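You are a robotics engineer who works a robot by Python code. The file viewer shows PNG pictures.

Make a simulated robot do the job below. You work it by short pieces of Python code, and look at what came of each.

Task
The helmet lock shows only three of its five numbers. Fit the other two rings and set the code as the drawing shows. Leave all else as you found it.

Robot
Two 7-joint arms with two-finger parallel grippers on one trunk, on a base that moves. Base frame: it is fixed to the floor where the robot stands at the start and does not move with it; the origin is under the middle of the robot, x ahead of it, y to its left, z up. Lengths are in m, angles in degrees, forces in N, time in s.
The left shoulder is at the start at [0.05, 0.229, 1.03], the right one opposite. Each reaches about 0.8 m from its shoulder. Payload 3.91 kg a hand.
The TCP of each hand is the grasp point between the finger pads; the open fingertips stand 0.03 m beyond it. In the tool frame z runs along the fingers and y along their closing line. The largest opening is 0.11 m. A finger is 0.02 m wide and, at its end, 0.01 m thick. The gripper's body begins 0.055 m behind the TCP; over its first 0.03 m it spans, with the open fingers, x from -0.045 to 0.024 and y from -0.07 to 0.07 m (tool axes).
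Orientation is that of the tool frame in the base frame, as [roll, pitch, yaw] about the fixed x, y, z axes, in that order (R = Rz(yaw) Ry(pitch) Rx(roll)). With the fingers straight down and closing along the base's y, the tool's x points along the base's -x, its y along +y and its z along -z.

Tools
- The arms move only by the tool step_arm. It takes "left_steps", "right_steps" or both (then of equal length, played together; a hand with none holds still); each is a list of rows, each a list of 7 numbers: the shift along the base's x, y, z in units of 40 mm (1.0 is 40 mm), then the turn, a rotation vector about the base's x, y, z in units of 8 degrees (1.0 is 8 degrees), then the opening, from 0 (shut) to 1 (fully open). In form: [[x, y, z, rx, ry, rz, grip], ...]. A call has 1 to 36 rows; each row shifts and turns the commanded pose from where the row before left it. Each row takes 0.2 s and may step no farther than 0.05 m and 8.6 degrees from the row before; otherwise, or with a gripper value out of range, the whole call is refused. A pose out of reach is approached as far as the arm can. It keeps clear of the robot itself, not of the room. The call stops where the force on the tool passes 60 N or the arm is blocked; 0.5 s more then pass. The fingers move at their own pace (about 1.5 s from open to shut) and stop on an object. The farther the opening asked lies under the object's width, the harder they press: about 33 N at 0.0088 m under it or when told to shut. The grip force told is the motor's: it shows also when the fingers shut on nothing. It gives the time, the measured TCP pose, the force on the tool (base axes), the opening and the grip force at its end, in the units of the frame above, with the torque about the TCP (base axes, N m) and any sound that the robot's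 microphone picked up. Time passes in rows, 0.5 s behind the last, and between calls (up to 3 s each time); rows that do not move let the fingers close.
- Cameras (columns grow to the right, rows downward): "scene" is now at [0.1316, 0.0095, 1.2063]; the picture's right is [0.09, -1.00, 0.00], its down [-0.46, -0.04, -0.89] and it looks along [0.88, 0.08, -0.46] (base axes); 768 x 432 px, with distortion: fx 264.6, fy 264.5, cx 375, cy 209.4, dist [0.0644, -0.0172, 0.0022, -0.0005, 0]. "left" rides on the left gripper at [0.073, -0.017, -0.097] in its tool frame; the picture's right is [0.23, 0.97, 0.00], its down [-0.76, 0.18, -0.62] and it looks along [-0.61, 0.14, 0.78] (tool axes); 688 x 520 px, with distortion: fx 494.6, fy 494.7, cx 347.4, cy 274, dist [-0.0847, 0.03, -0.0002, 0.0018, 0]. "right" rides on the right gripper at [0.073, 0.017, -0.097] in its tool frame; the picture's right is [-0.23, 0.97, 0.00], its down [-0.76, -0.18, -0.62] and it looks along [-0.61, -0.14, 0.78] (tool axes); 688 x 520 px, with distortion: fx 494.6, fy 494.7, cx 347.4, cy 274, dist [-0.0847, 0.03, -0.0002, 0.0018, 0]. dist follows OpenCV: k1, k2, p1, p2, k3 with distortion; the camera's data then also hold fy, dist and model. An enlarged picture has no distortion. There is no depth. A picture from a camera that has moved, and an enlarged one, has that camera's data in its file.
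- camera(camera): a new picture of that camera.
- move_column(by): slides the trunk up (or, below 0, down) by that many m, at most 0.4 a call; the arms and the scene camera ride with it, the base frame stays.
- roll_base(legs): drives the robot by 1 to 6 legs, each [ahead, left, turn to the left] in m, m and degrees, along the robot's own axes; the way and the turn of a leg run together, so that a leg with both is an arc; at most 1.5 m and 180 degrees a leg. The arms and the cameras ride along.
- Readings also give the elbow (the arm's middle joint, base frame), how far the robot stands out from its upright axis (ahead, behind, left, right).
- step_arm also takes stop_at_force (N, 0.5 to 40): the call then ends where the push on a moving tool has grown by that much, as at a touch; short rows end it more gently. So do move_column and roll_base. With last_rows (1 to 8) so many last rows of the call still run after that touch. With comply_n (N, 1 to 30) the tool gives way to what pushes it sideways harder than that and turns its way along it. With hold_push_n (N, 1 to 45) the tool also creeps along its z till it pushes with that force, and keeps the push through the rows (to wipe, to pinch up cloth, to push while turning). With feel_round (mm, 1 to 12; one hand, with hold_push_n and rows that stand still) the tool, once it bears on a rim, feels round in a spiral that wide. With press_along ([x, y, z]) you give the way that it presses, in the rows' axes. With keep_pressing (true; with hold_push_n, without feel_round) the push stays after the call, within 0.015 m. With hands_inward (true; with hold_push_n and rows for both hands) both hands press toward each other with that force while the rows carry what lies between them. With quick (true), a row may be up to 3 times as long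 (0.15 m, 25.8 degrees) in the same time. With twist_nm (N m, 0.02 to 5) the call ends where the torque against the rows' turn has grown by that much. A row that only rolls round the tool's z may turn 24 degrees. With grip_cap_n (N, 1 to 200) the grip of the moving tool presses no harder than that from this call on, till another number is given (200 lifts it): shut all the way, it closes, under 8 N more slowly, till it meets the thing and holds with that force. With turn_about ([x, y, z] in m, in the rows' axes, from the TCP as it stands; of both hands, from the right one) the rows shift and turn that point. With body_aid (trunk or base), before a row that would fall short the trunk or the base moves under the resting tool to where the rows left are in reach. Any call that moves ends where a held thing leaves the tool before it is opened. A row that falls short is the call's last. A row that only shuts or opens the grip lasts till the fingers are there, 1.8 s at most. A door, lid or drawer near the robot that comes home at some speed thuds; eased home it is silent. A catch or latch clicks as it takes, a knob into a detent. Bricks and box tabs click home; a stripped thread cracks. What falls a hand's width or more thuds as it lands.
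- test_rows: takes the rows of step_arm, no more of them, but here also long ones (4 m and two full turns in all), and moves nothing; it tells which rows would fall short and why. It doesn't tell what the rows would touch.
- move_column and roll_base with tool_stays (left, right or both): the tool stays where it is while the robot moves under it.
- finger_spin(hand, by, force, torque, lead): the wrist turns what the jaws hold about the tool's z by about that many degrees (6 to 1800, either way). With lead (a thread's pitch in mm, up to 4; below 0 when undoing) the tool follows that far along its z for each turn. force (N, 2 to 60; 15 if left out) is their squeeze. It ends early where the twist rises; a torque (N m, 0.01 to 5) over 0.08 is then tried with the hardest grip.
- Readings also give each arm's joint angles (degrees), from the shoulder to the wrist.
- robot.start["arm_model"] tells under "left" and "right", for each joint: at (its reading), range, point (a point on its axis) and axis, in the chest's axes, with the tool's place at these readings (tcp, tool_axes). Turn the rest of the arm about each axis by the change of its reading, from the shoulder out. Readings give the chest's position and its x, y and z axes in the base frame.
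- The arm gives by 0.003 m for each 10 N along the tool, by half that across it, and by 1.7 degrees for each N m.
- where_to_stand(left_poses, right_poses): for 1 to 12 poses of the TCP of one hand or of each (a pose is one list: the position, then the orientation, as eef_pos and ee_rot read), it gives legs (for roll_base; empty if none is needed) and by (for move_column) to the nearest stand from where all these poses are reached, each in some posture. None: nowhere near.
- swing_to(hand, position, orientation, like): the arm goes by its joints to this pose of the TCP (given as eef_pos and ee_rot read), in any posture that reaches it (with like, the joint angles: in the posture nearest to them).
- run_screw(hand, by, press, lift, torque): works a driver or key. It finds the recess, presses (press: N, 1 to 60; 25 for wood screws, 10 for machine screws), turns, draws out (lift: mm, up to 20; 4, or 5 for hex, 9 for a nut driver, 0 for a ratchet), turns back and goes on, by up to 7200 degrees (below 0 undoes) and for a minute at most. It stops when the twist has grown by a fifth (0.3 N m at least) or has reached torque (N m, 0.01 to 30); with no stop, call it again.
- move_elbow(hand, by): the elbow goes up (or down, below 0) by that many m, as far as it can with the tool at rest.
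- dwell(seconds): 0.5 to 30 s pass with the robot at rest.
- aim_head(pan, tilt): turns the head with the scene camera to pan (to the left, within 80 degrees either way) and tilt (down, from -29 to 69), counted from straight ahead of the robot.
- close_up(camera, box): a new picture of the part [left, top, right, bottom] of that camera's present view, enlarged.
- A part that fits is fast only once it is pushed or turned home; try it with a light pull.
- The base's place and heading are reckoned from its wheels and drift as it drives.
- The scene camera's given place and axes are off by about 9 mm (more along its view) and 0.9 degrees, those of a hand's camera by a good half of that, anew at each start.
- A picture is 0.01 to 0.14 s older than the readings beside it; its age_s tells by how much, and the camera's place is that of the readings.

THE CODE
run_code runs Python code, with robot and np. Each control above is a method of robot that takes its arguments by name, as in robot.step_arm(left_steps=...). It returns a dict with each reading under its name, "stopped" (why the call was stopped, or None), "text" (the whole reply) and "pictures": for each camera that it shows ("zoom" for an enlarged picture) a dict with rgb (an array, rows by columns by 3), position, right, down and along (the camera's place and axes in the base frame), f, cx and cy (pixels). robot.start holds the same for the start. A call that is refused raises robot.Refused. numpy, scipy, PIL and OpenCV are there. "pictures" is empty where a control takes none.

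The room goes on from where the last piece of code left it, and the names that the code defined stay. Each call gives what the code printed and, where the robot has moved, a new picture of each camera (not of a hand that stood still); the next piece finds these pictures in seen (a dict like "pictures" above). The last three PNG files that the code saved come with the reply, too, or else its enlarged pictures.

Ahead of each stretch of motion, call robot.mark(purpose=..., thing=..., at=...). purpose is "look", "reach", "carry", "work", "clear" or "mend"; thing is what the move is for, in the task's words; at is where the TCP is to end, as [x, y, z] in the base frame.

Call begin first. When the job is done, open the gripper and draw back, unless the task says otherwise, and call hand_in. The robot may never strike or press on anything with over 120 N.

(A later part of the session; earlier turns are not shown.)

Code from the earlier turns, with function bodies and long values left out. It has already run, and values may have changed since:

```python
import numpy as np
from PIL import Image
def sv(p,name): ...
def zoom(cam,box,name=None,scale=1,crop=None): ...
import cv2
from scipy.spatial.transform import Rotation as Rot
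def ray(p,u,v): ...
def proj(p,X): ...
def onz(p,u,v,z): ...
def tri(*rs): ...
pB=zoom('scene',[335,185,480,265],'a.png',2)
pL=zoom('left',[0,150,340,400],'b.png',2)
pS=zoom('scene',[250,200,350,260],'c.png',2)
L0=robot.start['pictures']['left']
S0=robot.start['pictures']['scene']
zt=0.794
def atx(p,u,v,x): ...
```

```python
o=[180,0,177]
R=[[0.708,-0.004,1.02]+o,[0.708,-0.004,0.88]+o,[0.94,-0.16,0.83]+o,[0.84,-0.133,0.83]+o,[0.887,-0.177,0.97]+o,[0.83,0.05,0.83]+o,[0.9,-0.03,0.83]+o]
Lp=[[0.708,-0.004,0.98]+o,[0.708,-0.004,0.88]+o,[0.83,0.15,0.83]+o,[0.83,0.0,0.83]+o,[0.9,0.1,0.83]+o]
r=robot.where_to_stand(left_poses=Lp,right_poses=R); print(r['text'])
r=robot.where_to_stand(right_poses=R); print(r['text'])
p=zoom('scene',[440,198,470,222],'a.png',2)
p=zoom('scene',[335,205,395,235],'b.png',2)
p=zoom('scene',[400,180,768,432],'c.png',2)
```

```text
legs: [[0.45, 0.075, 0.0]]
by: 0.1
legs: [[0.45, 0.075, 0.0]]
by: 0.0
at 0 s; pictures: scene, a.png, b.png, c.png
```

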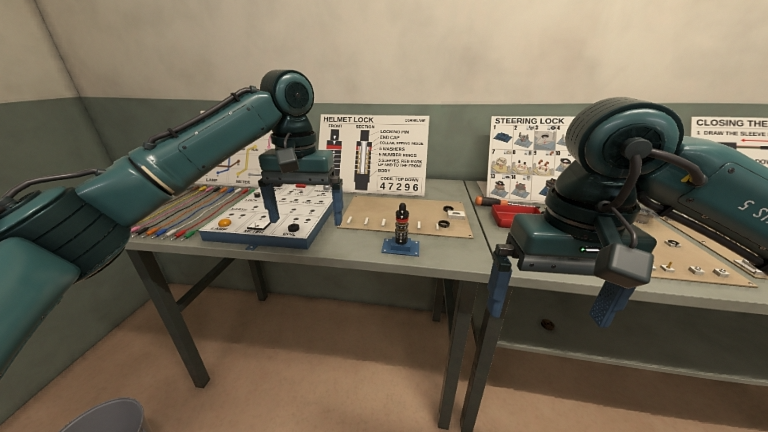

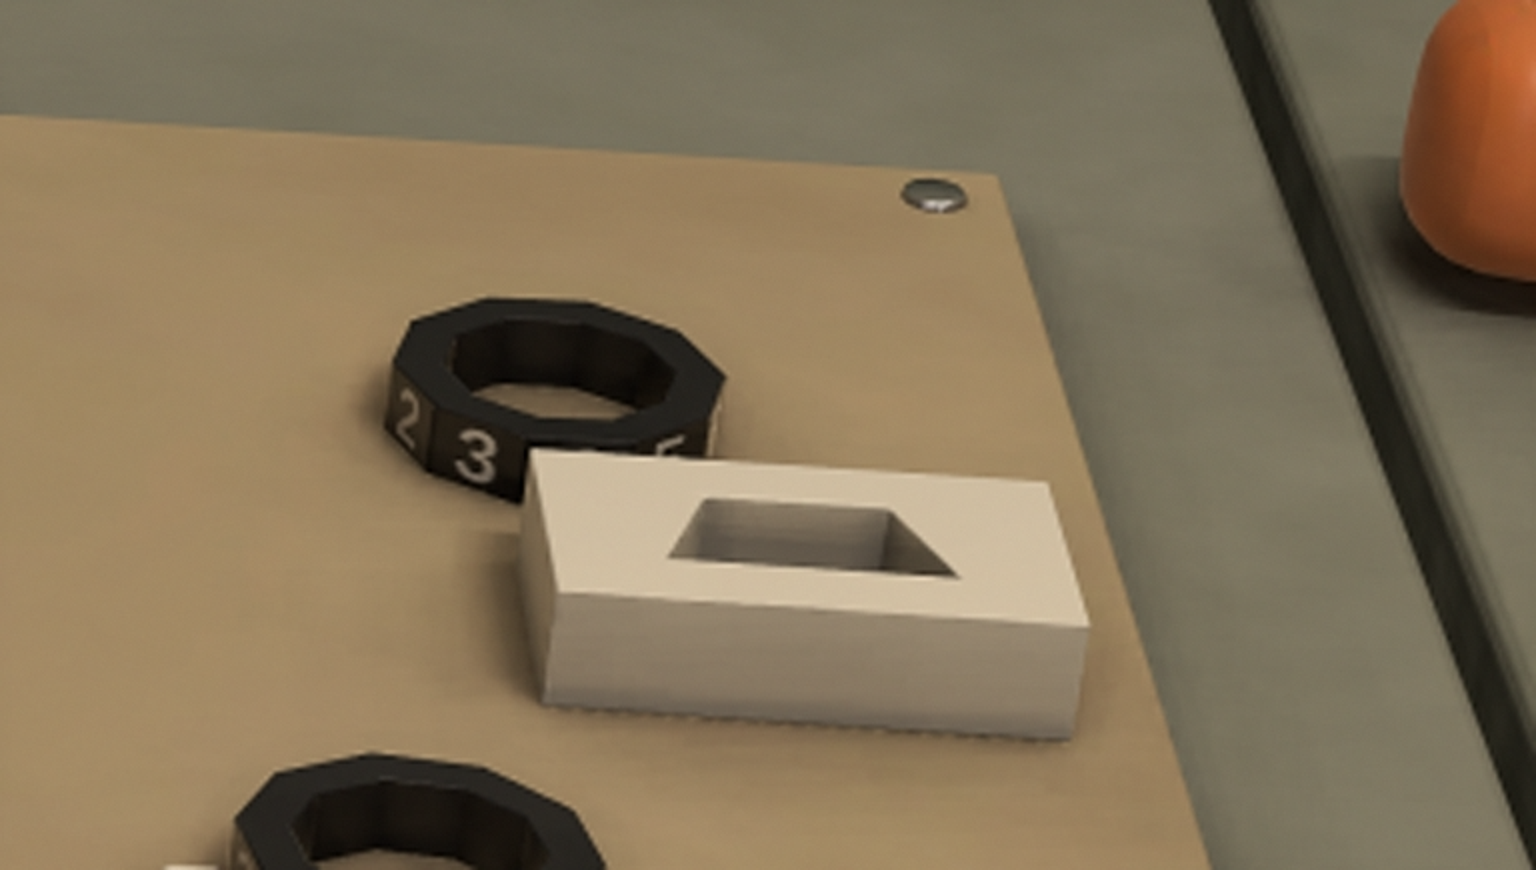

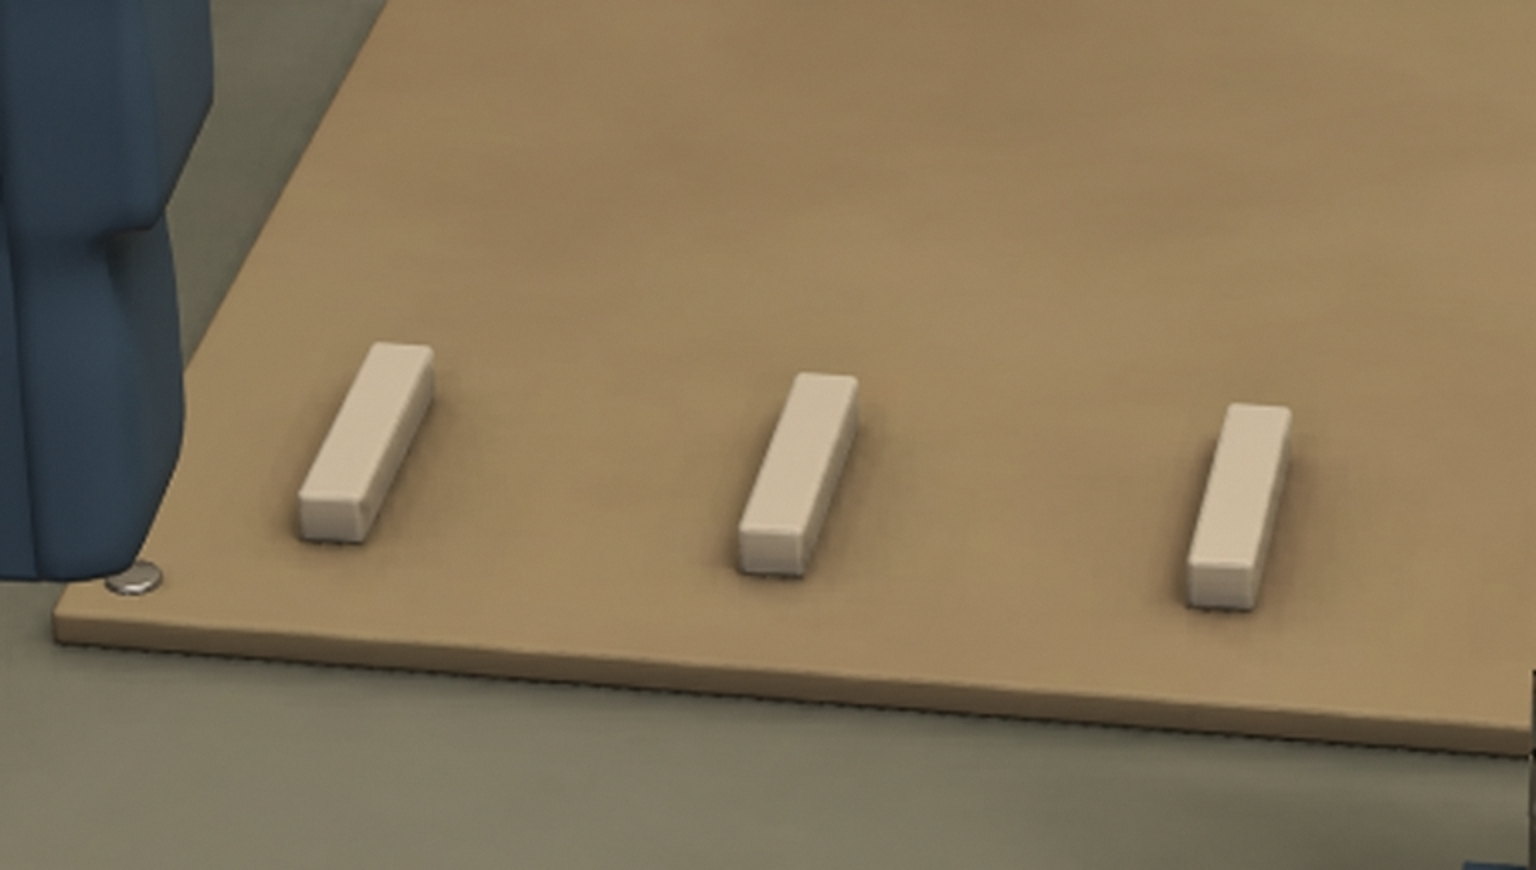

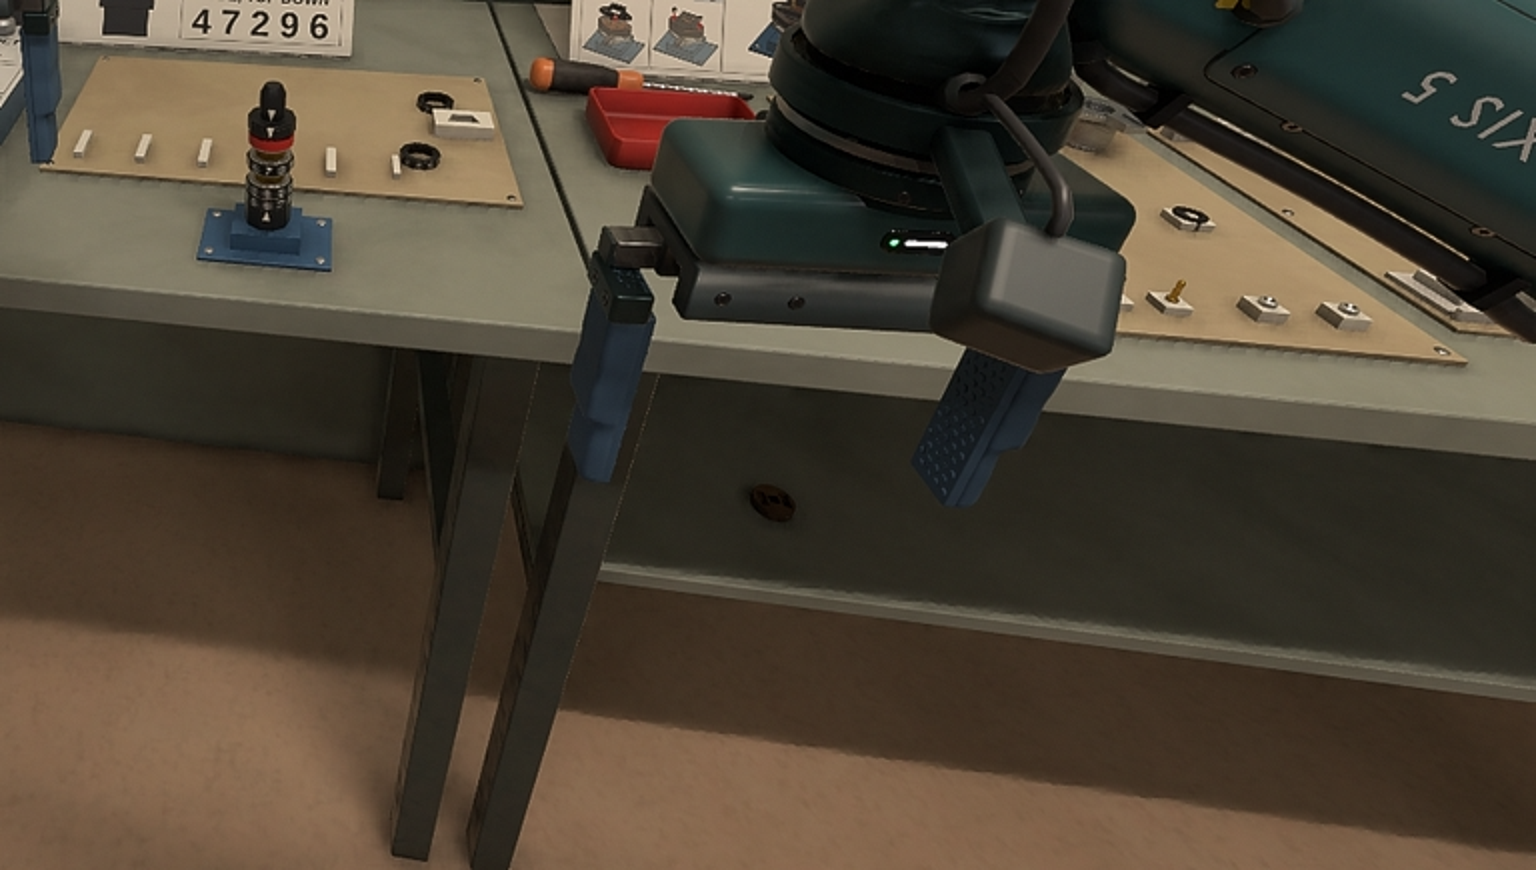

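```python
from scipy.optimize import least_squares
AM=robot.start['arm_model']
def fk(h,q,full=False):
    m=AM[h]; Rm=np.eye(3); t=np.zeros(3); pts=[]
    for i in range(7):
        a=np.array(m['axis'][i]);a=a/np.linalg.norm(a); p=np.array(m['point'][i])
        pts.append(Rm@p+t)
        Ri=Rot.from_rotvec(a*np.radians(q[i]-m['at'][i])).as_matrix()
        t=t+Rm@(p-Ri@p); Rm=Rm@Ri
    P=Rm@np.array(m['tcp'])+t; T=Rm@np.array(m['tool_axes']).T
    return (P,T,pts) if full else (P,T)
def E(rpy): return Rot.from_euler('xyz',rpy,degrees=True).as_matrix()
def ik(h,P,T,q0,margin=3,w=1e-4):
    rg=np.array(AM[h]['range']); lo=rg[:,0]+margin; hi=rg[:,1]-margin
    q0=np.clip(q0,lo+1e-3,hi-1e-3)
    def f(q):
        p,t=fk(h,q); return np.r_[(p-P)*10,Rot.from_matrix(t@T.T).as_rotvec(),(q-q0)*w]
    s=least_squares(f,q0,bounds=(lo,hi),max_nfev=60)
    p,t=fk(h,s.x); return s.x,np.linalg.norm(p-P),np.degrees(np.linalg.norm(Rot.from_matrix(t@T.T).as_rotvec()))
import time; t0=time.time()
for bx,by,cz in [(0.32,0,1.03),(0.32,0,1.13),(0.36,0.0,1.03),(0.36,0.0,1.1),(0.36,0.05,1.1)]:
    print('stand',bx,by,cz)
    for h,PP in (('right',R),('left',Lp)):
        for P in PP:
            q,e,a=ik(h,np.array(P[:3])-[bx,by,cz],E(P[3:]),np.array(AM[h]['at']))
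            print('  ',h,P[:3],np.round(q),round(e*1000,1),round(a,1))
print(time.time()-t0)
```

```text
stand 0.32 0 1.03
   right [0.708, -0.004, 1.02] [101.  13. -69.  94. -77. 112. -91.] 0.0 0.0
   right [0.708, -0.004, 0.88] [ 83.  15. -75. 104. -94. 105. -90.] 0.0 0.0
   right [0.94, -0.16, 0.83] [  84.   16.  -79.   48. -101.   94. -146.] 0.0 0.0
   right [0.84, -0.133, 0.83] [  79.   29.  -76.   84. -100.   98. -123.] 0.0 0.0
   right [0.887, -0.177, 0.97] [  95.   25.  -72.   65.  -95.  110. -137.] 0.0 0.0
   right [0.83, 0.05, 0.83] [  83.   -0.  -80.   64. -101.   96. -114.] 0.0 0.0
   right [0.9, -0.03, 0.83] [  84.    4.  -80.   52. -101.   94. -131.] 0.0 0.0
   left [0.708, -0.004, 0.98] [  94.   12.  -69.   97.   97. -111.   85.] 0.0 0.0
   left [0.708, -0.004, 0.88] [  82.   14.  -74.  103.   85. -106.   84.] 0.0 0.0
   left [0.83, 0.15, 0.83] [ 78.  32. -74.  88.  79. -99.  51.] 0.0 0.0
   left [0.83, 0.0, 0.83] [ 80.   8. -76.  73.  77. -98.  60.] 0.0 0.0
   left [0.9, 0.1, 0.83] [ 82.  15. -76.  61.  77. -97.  41.] 0.0 0.0
stand 0.32 0 1.13
   right [0.708, -0.004, 1.02] [ 87.  15. -72. 102. -89. 107. -90.] 0.0 0.0
   right [0.708, -0.004, 0.88] [  72.   17.  -81.  103. -106.   97.  -93.] 0.0 0.0
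   right [0.94, -0.16, 0.83] [  76.   13.  -81.   41. -103.   83. -149.] 0.0 0.0
   right [0.84, -0.133, 0.83] [  71.   28.  -81.   80. -107.   87. -125.] 0.0 0.0
   right [0.887, -0.177, 0.97] [  85.   28.  -75.   71.  -99.  100. -136.] 0.0 0.0
   right [0.83, 0.05, 0.83] [  74.   -1.  -85.   60. -107.   86. -116.] 0.0 0.0
   right [0.9, -0.03, 0.83] [  76.    2.  -83.   46. -105.   84. -133.] 0.0 0.0
   left [0.708, -0.004, 0.98] [  82.   14.  -74.  103.   85. -106.   84.] 0.0 0.0
   left [0.708, -0.004, 0.88] [ 70.  15. -80. 102.  72. -99.  81.] 0.0 0.0
   left [0.83, 0.15, 0.83] [ 69.  31. -78.  84.  72. -88.  48.] 0.0 0.0
   left [0.83, 0.0, 0.83] [ 71.   8. -81.  69.  70. -89.  57.] 0.0 0.0
   left [0.9, 0.1, 0.83] [ 73.  14. -79.  56.  73. -86.  39.] 0.0 0.0
stand 0.36 0.0 1.03
   right [0.708, -0.004, 1.02] [100.  13. -67. 102. -74. 112. -83.] 0.0 0.0
   right [0.708, -0.004, 0.88] [ 82.  16. -75. 112. -93. 105. -82.] 0.0 0.0
   right [0.94, -0.16, 0.83] [  82.   24.  -77.   66. -101.   96. -137.] 0.0 0.0
   right [0.84, -0.133, 0.83] [  77.   33.  -75.   95. -100.   99. -117.] 0.0 0.0
   right [0.887, -0.177, 0.97] [  93.   31.  -69.   79.  -92.  112. -129.] 0.0 0.0
   right [0.83, 0.05, 0.83] [  81.    3.  -80.   76. -101.   97. -105.] 0.0 0.0
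   right [0.9, -0.03, 0.83] [  82.   10.  -79.   68. -101.   96. -121.] 0.0 0.0
   left [0.708, -0.004, 0.98] [  95.   12.  -69.  105.  101. -110.   92.] 0.0 0.0
   left [0.708, -0.004, 0.88] [  81.   14.  -74.  111.   87. -106.   92.] 0.0 0.0
   left [0.83, 0.15, 0.83] [  76.   36.  -73.   99.   80. -100.   57.] 0.0 0.0
   left [0.83, 0.0, 0.83] [  78.   12.  -76.   84.   77. -100.   67.] 0.0 0.0
   left [0.9, 0.1, 0.83] [ 80.  21. -75.  76.  78. -98.  49.] 0.0 0.0
stand 0.36 0.0 1.1
   right [0.708, -0.004, 1.02] [ 91.  14. -70. 108. -83. 109. -82.] 0.0 0.0
   right [0.708, -0.004, 0.88] [  74.   17.  -80.  112. -103.  101.  -85.] 0.0 0.0
   right [0.94, -0.16, 0.83] [  76.   23.  -80.   63. -104.   88. -138.] 0.0 0.0
   right [0.84, -0.133, 0.83] [  71.   33.  -79.   93. -106.   92. -118.] 0.0 0.0
   right [0.887, -0.177, 0.97] [  85.   33.  -72.   83.  -96.  105. -128.] 0.0 0.0
   right [0.83, 0.05, 0.83] [  75.    3.  -84.   74. -106.   91. -107.] 0.0 0.0
   right [0.9, -0.03, 0.83] [  76.   10.  -82.   65. -105.   89. -122.] 0.0 0.0
   left [0.708, -0.004, 0.98] [  85.   14.  -72.  110.   91. -107.   92.] 0.0 0.0
   left [0.708, -0.004, 0.88] [  72.   15.  -78.  111.   76. -102.   89.] 0.0 0.0
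   left [0.83, 0.15, 0.83] [ 70.  36. -77.  97.  74. -92.  56.] 0.0 0.0
   left [0.83, 0.0, 0.83] [ 72.  12. -80.  83.  71. -94.  66.] 0.0 0.0
   left [0.9, 0.1, 0.83] [ 73.  21. -78.  73.  73. -91.  48.] 0.0 0.0
stand 0.36 0.05 1.1
   right [0.708, -0.004, 1.02] [ 89.  23. -68. 115. -81. 110. -84.] 0.0 0.0
   right [0.708, -0.004, 0.88] [  72.   26.  -78.  118. -102.  101.  -88.] 0.0 0.0
   right [0.94, -0.16, 0.83] [  75.   29.  -79.   65. -103.   88. -143.] 0.0 0.0
   right [0.84, -0.133, 0.83] [  70.   40.  -77.   95. -105.   91. -123.] 0.0 0.0
   right [0.887, -0.177, 0.97] [  85.   39.  -71.   84.  -96.  105. -134.] 0.0 0.0
   right [0.83, 0.05, 0.83] [  74.   12.  -82.   82. -106.   92. -108.] 0.0 0.0
   right [0.9, -0.03, 0.83] [  75.   18.  -81.   72. -105.   90. -125.] 0.0 0.0
   left [0.708, -0.004, 0.98] [  86.    4.  -73.  102.   89. -107.   93.] 0.0 0.0
   left [0.708, -0.004, 0.88] [  73.    6.  -80.  103.   75. -102.   91.] 0.0 0.0
   left [0.83, 0.15, 0.83] [ 70.  28. -78.  94.  73. -93.  60.] 0.0 0.0
   left [0.83, 0.0, 0.83] [ 73.   3. -81.  74.  71. -93.  67.] 0.0 0.0
   left [0.9, 0.1, 0.83] [ 74.  13. -79.  68.  73. -91.  50.] 0.0 0.0
5.956863641738892
at 0 s; pictures: none, as the robot has not moved
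```

```python
R0=robot.start['pictures']['right']
print(onz(R0,334,109,0),onz(R0,373,102,0))
print(onz(S0,443,428,0),onz(S0,202,387,0),onz(L0,588,125,0))
print(tri(ray(R0,373,102),ray(S0,443,428)))
print(robot.start['text'])
import inspect
print([m for m in dir(robot) if not m.startswith('_')])
```

```text
[ 0.6759 -0.276   0.    ] [ 0.6801 -0.1897  0.    ]
[ 0.6946 -0.1959  0.    ] [0.7558 0.8036 0.    ] [0.7531 0.8045 0.    ]
(array([ 0.6575, -0.1855,  0.073 ]), [0.0035844441596010464, 0.0035844441596011765])
clock: 0.0
left_eef_pos: [0.536, 0.1812, 0.9941]
left_ee_rot: [180.0, 0.0, 180.0]
left_force: [-0.5, -0.5, 0.3]
left_moment: [-0.03, -0.02, 0.01]
left_opening: 0.11
left_gripper_force: 0.2
left_joint angles: [94.1, 28.4, -66.8, 73.8, 86.3, -115.2, 45.3]
left_elbow: [0.3297, 0.361, 1.0568]
right_eef_pos: [0.3779, -0.1757, 0.9691]
right_ee_rot: [-180.0, 0.0, -179.9]
right_force: [-0.2, 0.5, -0.5]
right_moment: [0.0, -0.02, 0.0]
right_opening: 0.11
right_gripper_force: 0.0
right_joint angles: [87.1, 43.6, -60.8, 116.3, -79.3, 115.2, -105.5]
right_elbow: [0.287, -0.4315, 1.0264]
trunk travel left (down, up): [-0.25, 0.253]
robot x, y, heading: [0.0014, 0.0004, -0.2]
stands out: [0.584, 0.295, 0.433, 0.499]
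chest position: [-0.0002, 0.0004, 1.0311]
chest axes: [[1.0, 0.0, 0.0], [0.0, 1.0, 0.0], [0.0, 0.0, 1.0]]
head pan, tilt: [5.3, 27.4]
['Refused', 'start']
at 0 s; pictures: none, as the robot has not moved
```

```python
robot.mark(purpose='reach',thing='helmet lock',at=[0.698,-0.176,1.04])
r=robot.move_column(by=0.07); print(r['stopped'])
r=robot.roll_base(legs=[[0.32,0,0]]); print(r['stopped'])
r=robot.aim_head(pan=0,tilt=50); print(r['text'])
```

```text
None
None
clock: 4.7
left_eef_pos: [0.8472, 0.1775, 1.0643]
left_ee_rot: [-180.0, -0.1, 179.9]
left_force: [0.1, -0.8, 0.6]
left_moment: [-0.02, 0.01, -0.01]
left_opening: 0.11
left_gripper_force: 0.0
left_joint angles: [94.1, 28.3, -66.6, 73.7, 86.2, -115.3, 45.3]
left_elbow: [0.6414, 0.3583, 1.1283]
right_eef_pos: [0.6882, -0.1788, 1.0379]
right_ee_rot: [180.0, 0.0, 179.8]
right_force: [-0.6, 0.2, -0.5]
right_moment: [0.01, 0.0, -0.01]
right_opening: 0.11
right_gripper_force: 0.1
right_joint angles: [86.9, 43.5, -60.5, 116.2, -79.3, 115.5, -105.5]
right_elbow: [0.5961, -0.4341, 1.098]
trunk travel left (down, up): [-0.319, 0.184]
robot x, y, heading: [0.3121, -0.0031, 0.1]
stands out: [0.584, 0.295, 0.433, 0.499]
chest position: [0.3099, -0.0025, 1.0989]
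chest axes: [[1.0, -0.0025, 0.0], [0.0025, 1.0, 0.0], [0.0, 0.0, 1.0]]
head pan, tilt: [0.0, 50.0]
at 5 s; pictures: scene, right, left
```

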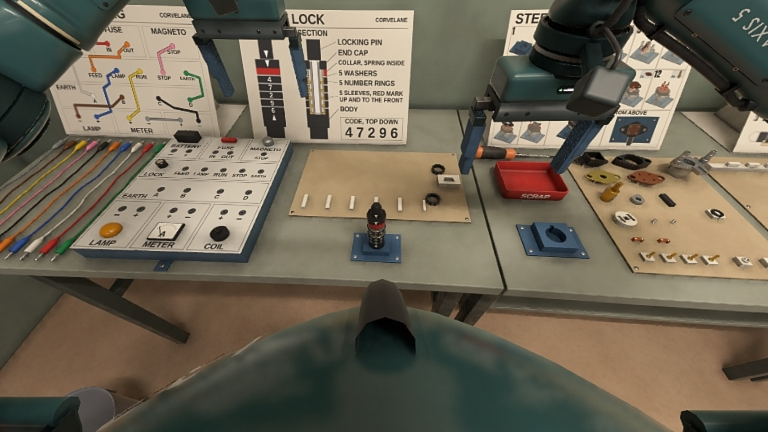

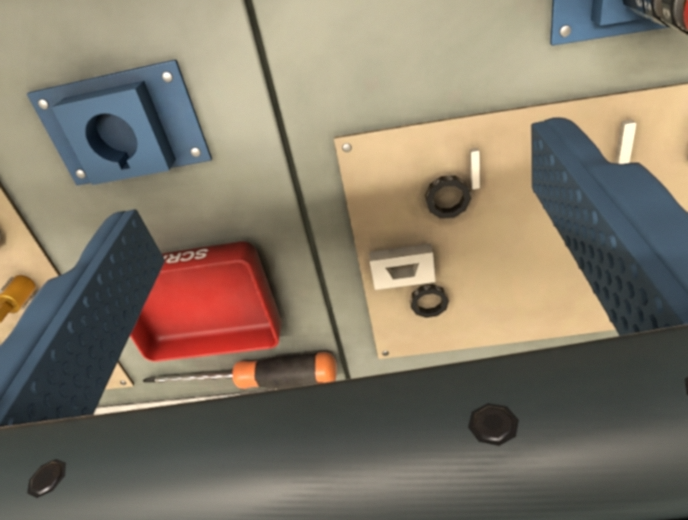

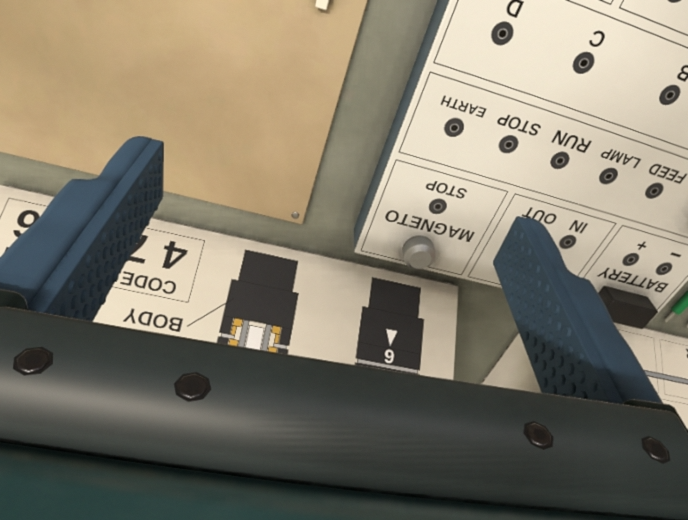

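```python
S1=seen['scene'];R1=seen['right'];L1=seen['left']
pR1=zoom('right',[340,130,520,340],'a.png',2)
pS1=zoom('scene',[280,140,480,270],'b.png',2)
p=zoom('scene',[240,20,340,140],'c.png',2)
```

```text
at 5 s; pictures: a.png, b.png, c.png
```

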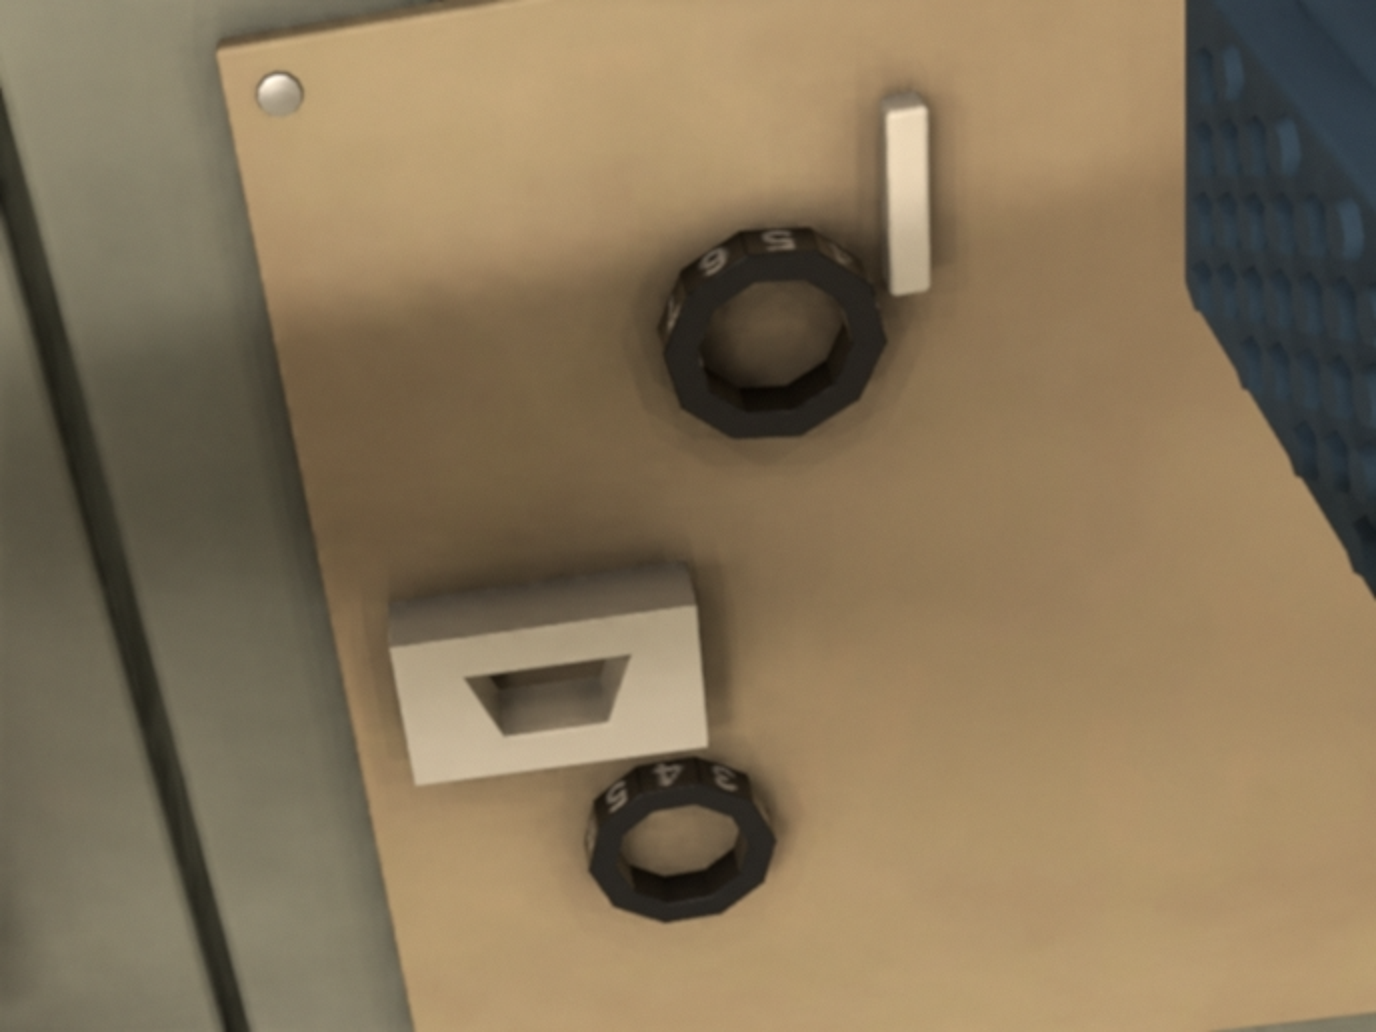

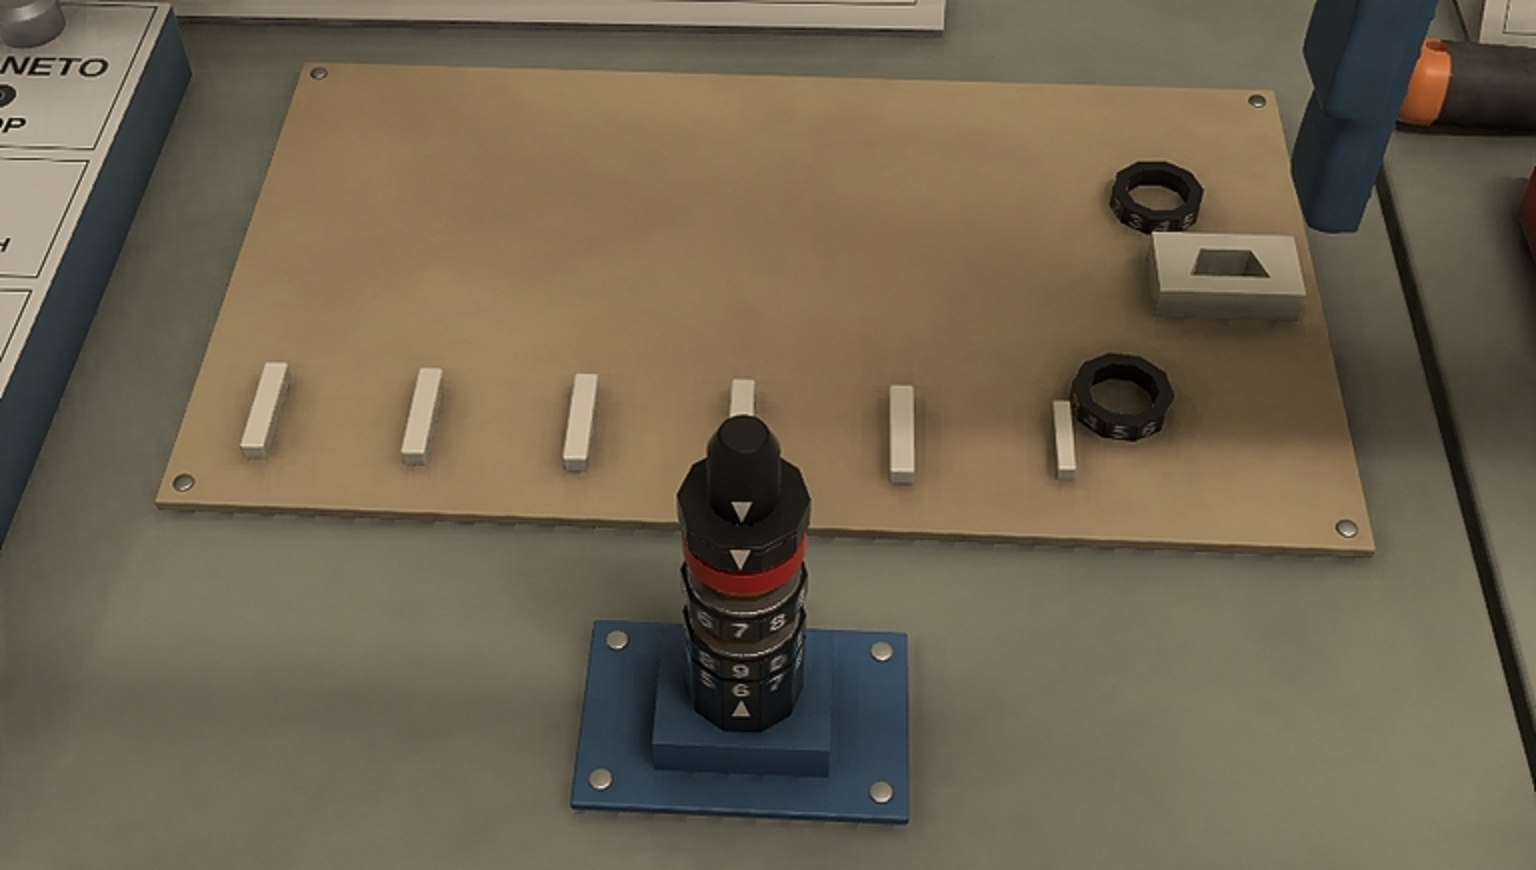

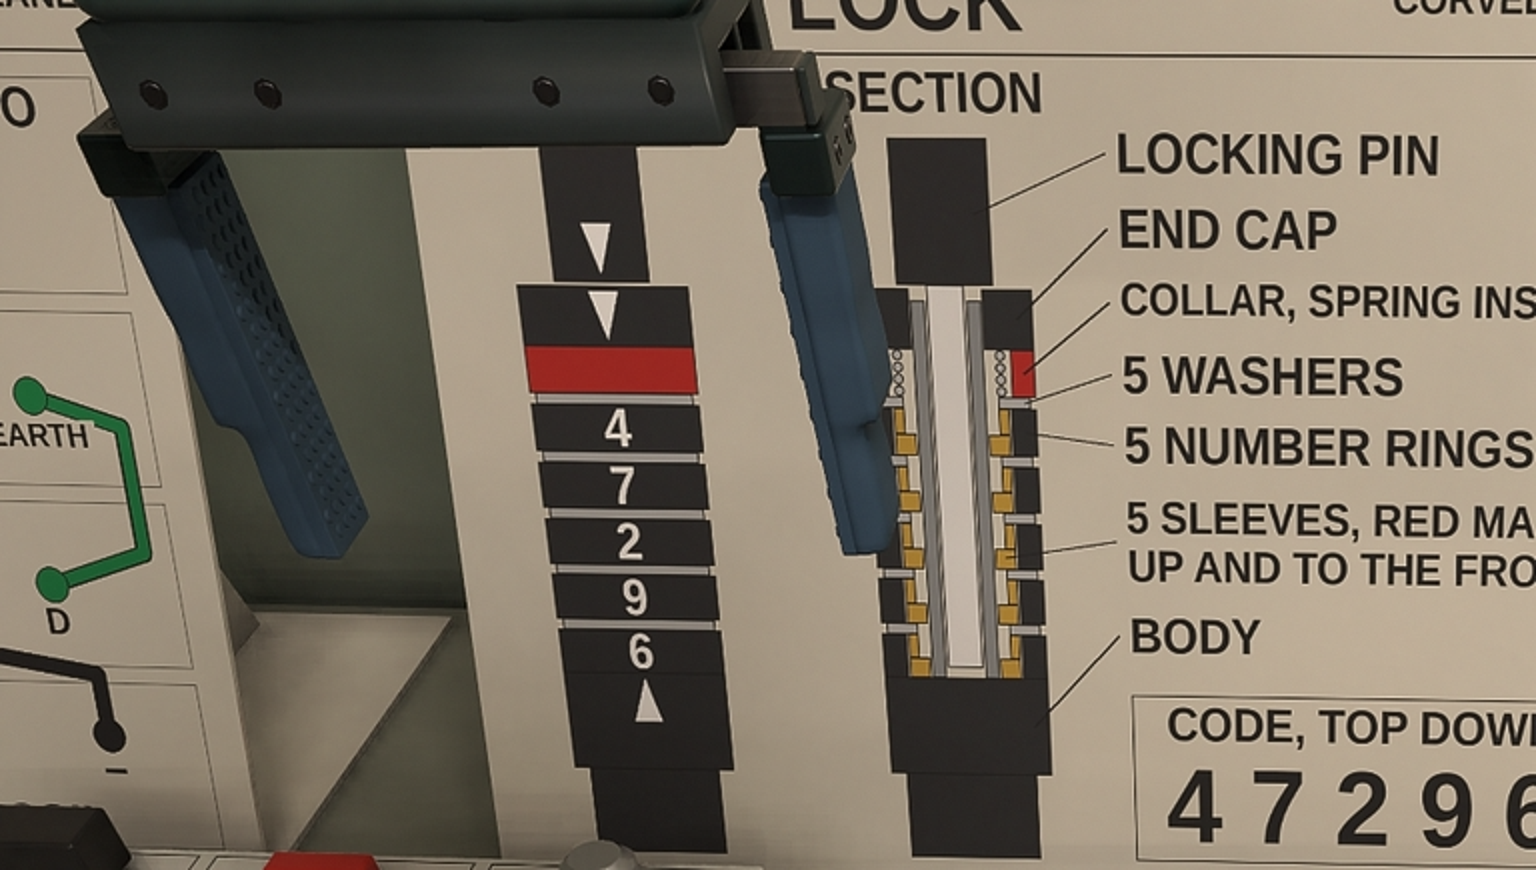

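```python
from PIL import ImageDraw
st=dict(r=robot.start)
def last(): return st['r']
st['r']=r if 'left_eef_pos' in r else robot.start
def pose(h,r=None):
    r=r or st['r']; return np.array(r[h+'_eef_pos'],float),E(r[h+'_ee_rot'])
def mark_img(p,pts,name,scale=2,col='red'):
    im=Image.fromarray(np.asarray(p['rgb']).astype('uint8')); im=im.resize((im.width*scale,im.height*scale),Image.BICUBIC)
    d=ImageDraw.Draw(im)
    for u,v in pts:
        u=(u+.5)*scale-.5;v=(v+.5)*scale-.5
        d.line([u-5,v,u+5,v],fill=col);d.line([u,v-5,u,v+5],fill=col)
    im.save(name)
P,T=pose('right'); print(P, st['r']['right_ee_rot'], st['r']['right_opening'])
fp=lambda w:[[x,s*w/2,z] for s in(-1,1) for x in(-.01,.01) for z in(0.03,0.02,0.0)]
pa=zoom('right',[490,100,650,260]); mark_img(pa,proj(pa,P+np.array(fp(.11))@T.T),'a.png')
pb=zoom('right',[40,190,200,350]); mark_img(pb,proj(pb,P+np.array(fp(.11))@T.T),'b.png')
print(T.T@(pa['position']-P), T.T@pa['right'],T.T@pa['down'],T.T@pa['along'])
p=zoom('scene',[440,120,500,185],'c.png',2)
```

```text
[ 0.6882 -0.1788  1.0379] [180.0, 0.0, 179.8] 0.11
[ 0.0743  0.0157 -0.097 ] [-0.2262  0.9741 -0.0009] [-0.761  -0.1773 -0.624 ] [-0.608  -0.1405  0.7814]
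at 5 s; pictures: a.png, b.png, c.png
```

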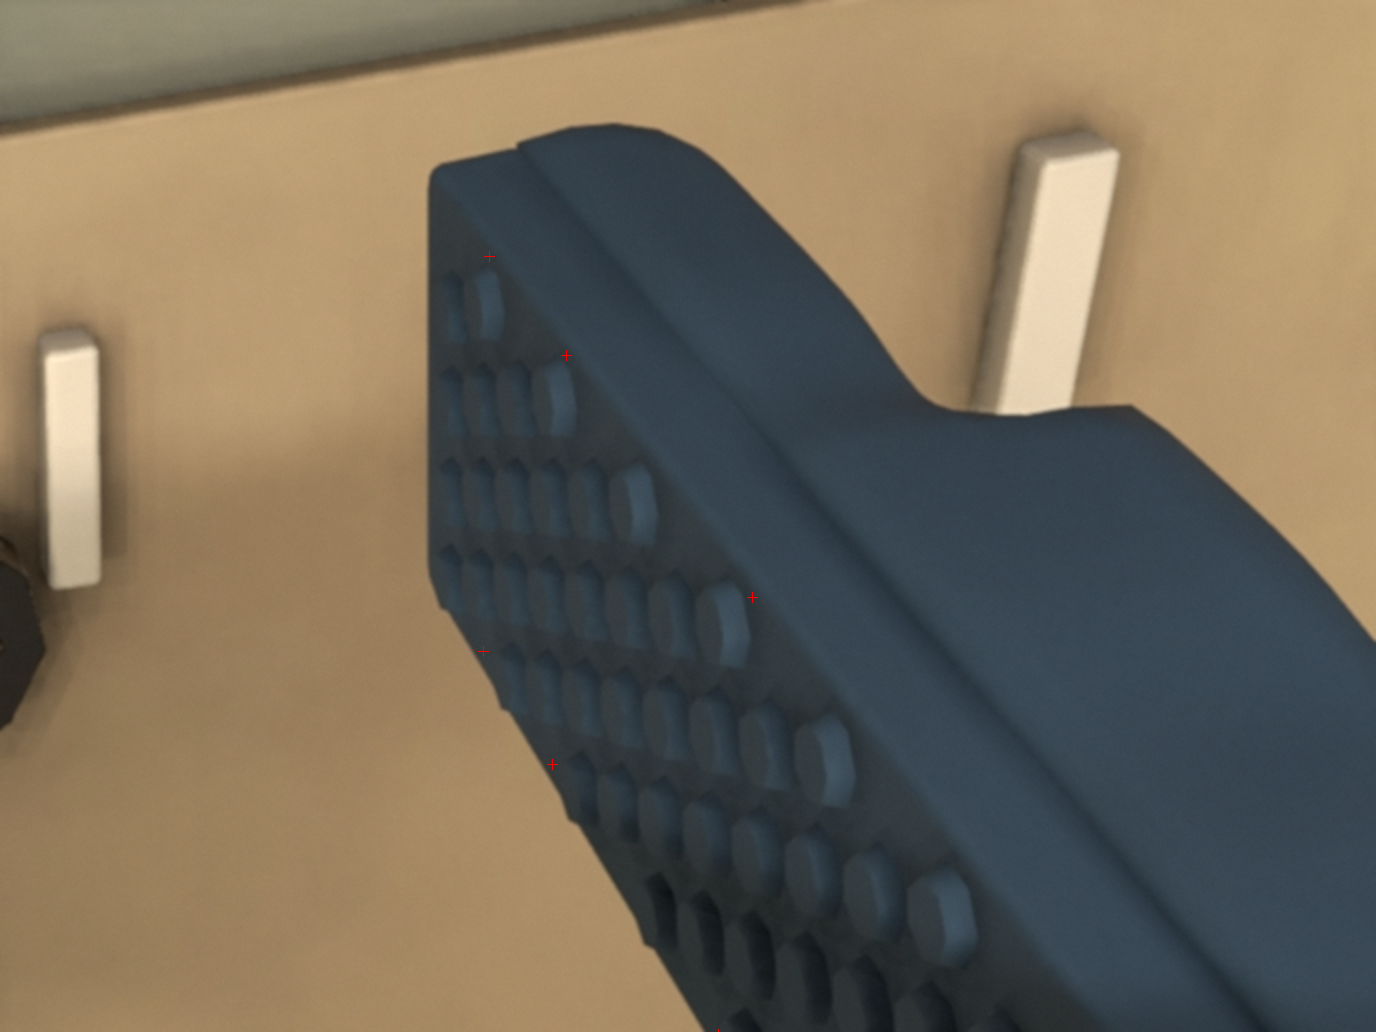

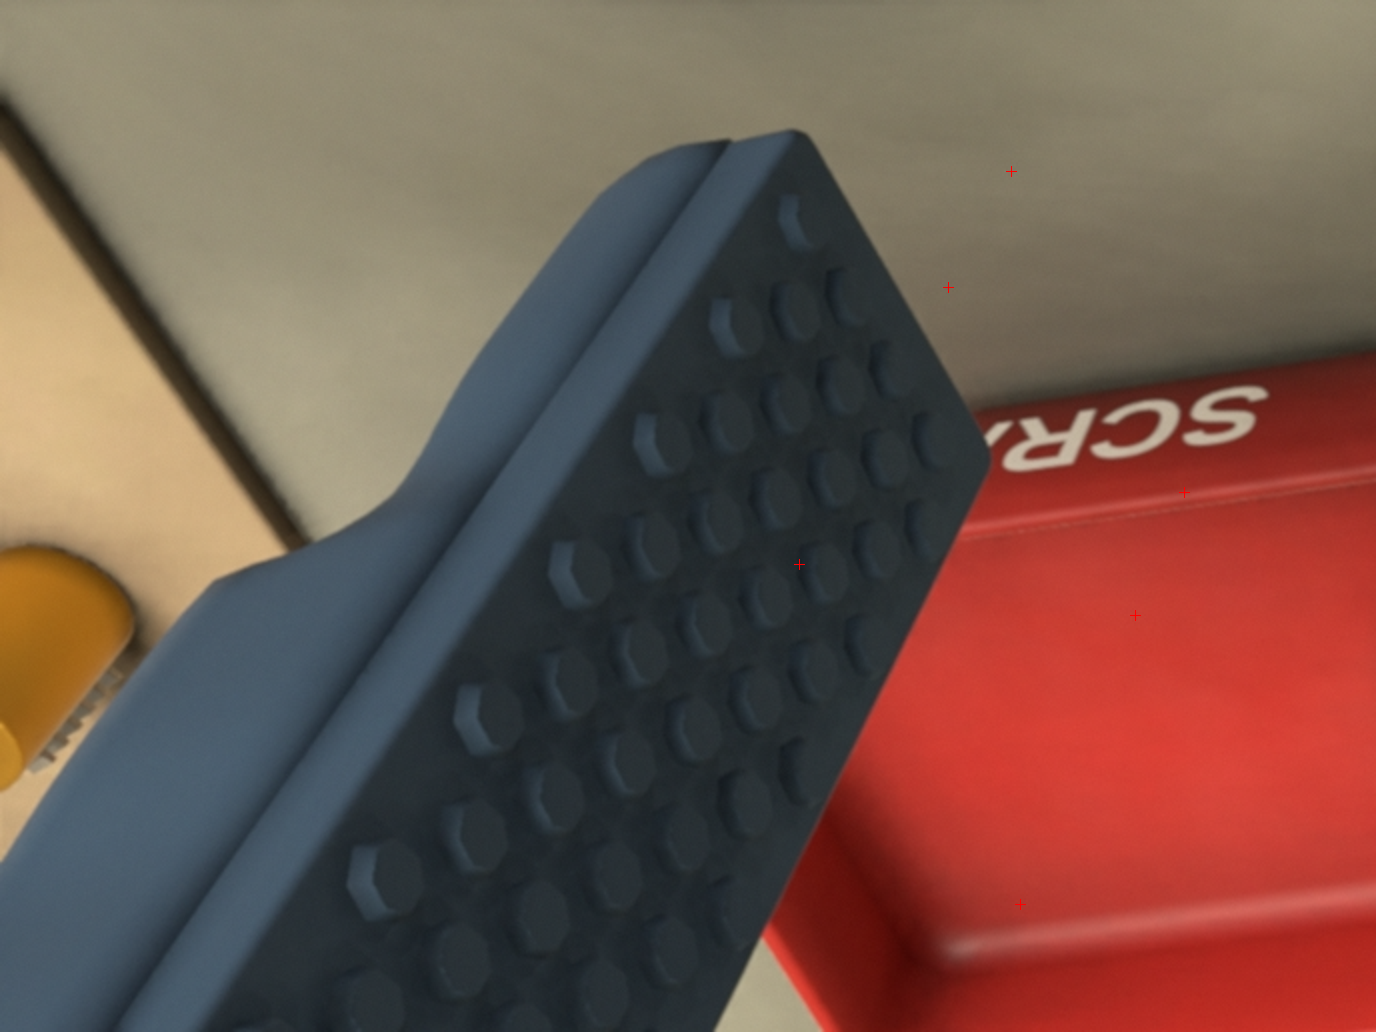

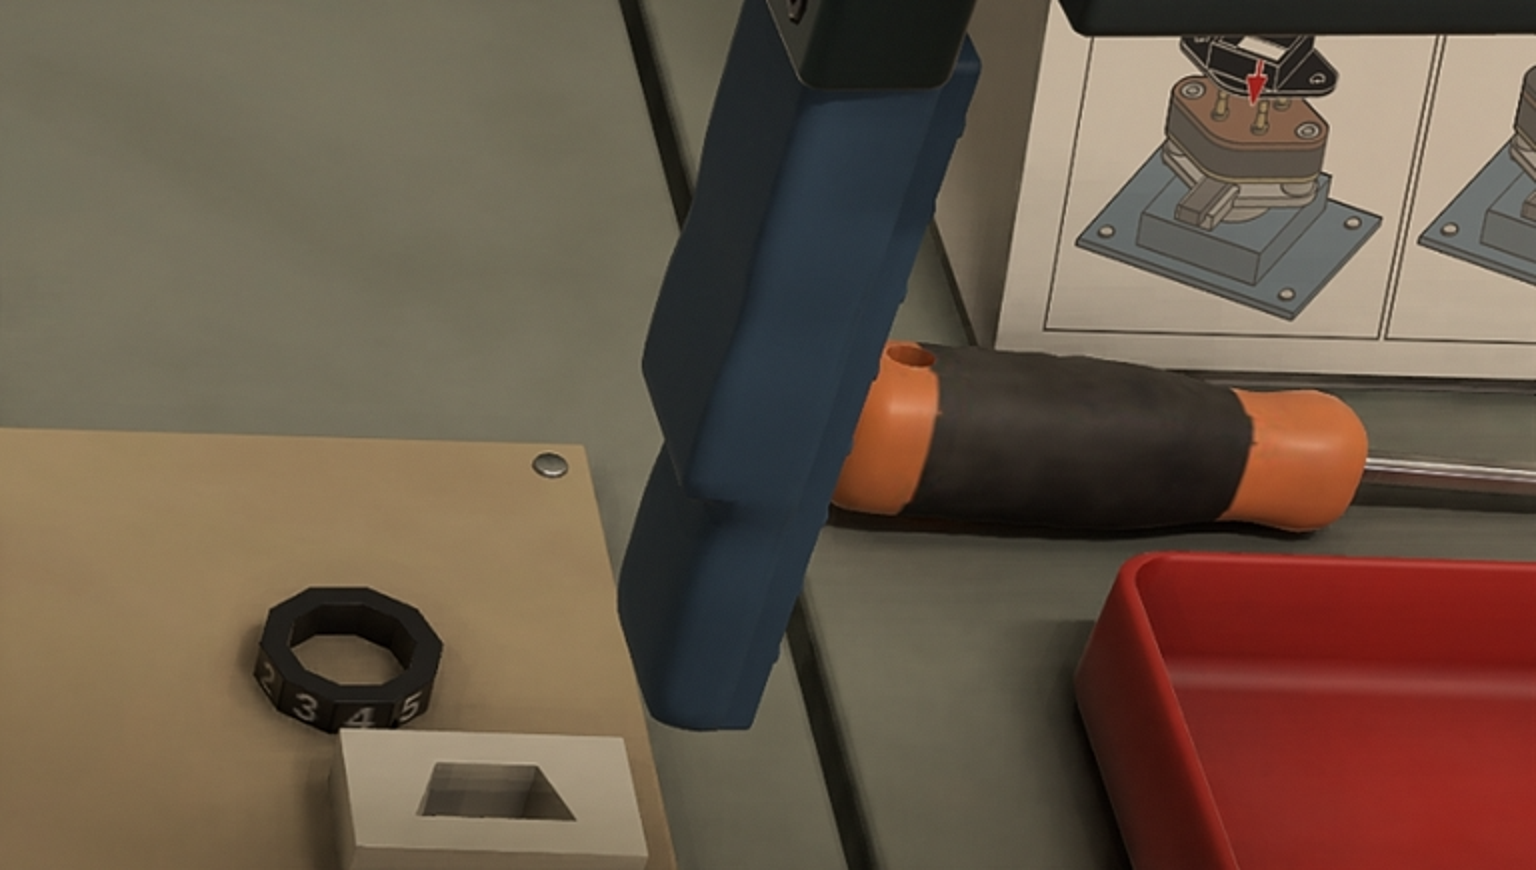

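```python
for rr,pics in ((robot.start,robot.start['pictures']),(st['r'],dict(left=L1,right=R1))):
    for h in('left','right'):
        P,T=pose(h,rr);p=pics[h]
        print(h,P,p['position'],T.T@(p['position']-P),T.T@p['right'],T.T@p['down'],T.T@p['along'])
for i in range(2):
    r=robot.camera(camera='right'); print(r['text'], r.keys(), r['pictures']['right']['position'],r['pictures']['right']['along'])
P,T=pose('left')
pc=zoom('left',[40,110,200,270]); mark_img(pc,proj(pc,P+np.array(fp(.11))@T.T),'a.png')
pd=zoom('left',[450,190,610,350]); mark_img(pd,proj(pd,P+np.array(fp(.11))@T.T),'b.png')
```

```text
left [0.536  0.1812 0.9941] [0.464  0.1626 1.0926] [ 0.072  -0.0186 -0.0985] [ 0.2267  0.974  -0.0014] [-0.7627  0.1766 -0.6222] [-0.6058  0.1421  0.7829]
right [ 0.3779 -0.1757  0.9691] [ 0.3057 -0.1599  1.0649] [ 0.0722  0.0159 -0.0958] [-0.2291  0.9734 -0.0007] [-0.761  -0.1795 -0.6235] [-0.6071 -0.1424  0.7818]
left [0.8472 0.1775 1.0643] [0.7725 0.1581 1.1614] [ 0.0748 -0.0195 -0.097 ] [0.228  0.9737 0.0007] [-0.7602  0.1785 -0.6247] [-0.6084  0.142   0.7808]
right [ 0.6882 -0.1788  1.0379] [ 0.614  -0.1628  1.1349] [ 0.0743  0.0157 -0.097 ] [-0.2262  0.9741 -0.0009] [-0.761  -0.1773 -0.624 ] [-0.608  -0.1405  0.7814]
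taken dict_keys(['stopped', 'text', 'taken', 'pictures']) [ 0.614  -0.1628  1.1349] [ 0.6075 -0.1426 -0.7814]
taken dict_keys(['stopped', 'text', 'taken', 'pictures']) [ 0.614  -0.1628  1.1349] [ 0.6075 -0.1426 -0.7814]
at 5 s; pictures: a.png, b.png
```

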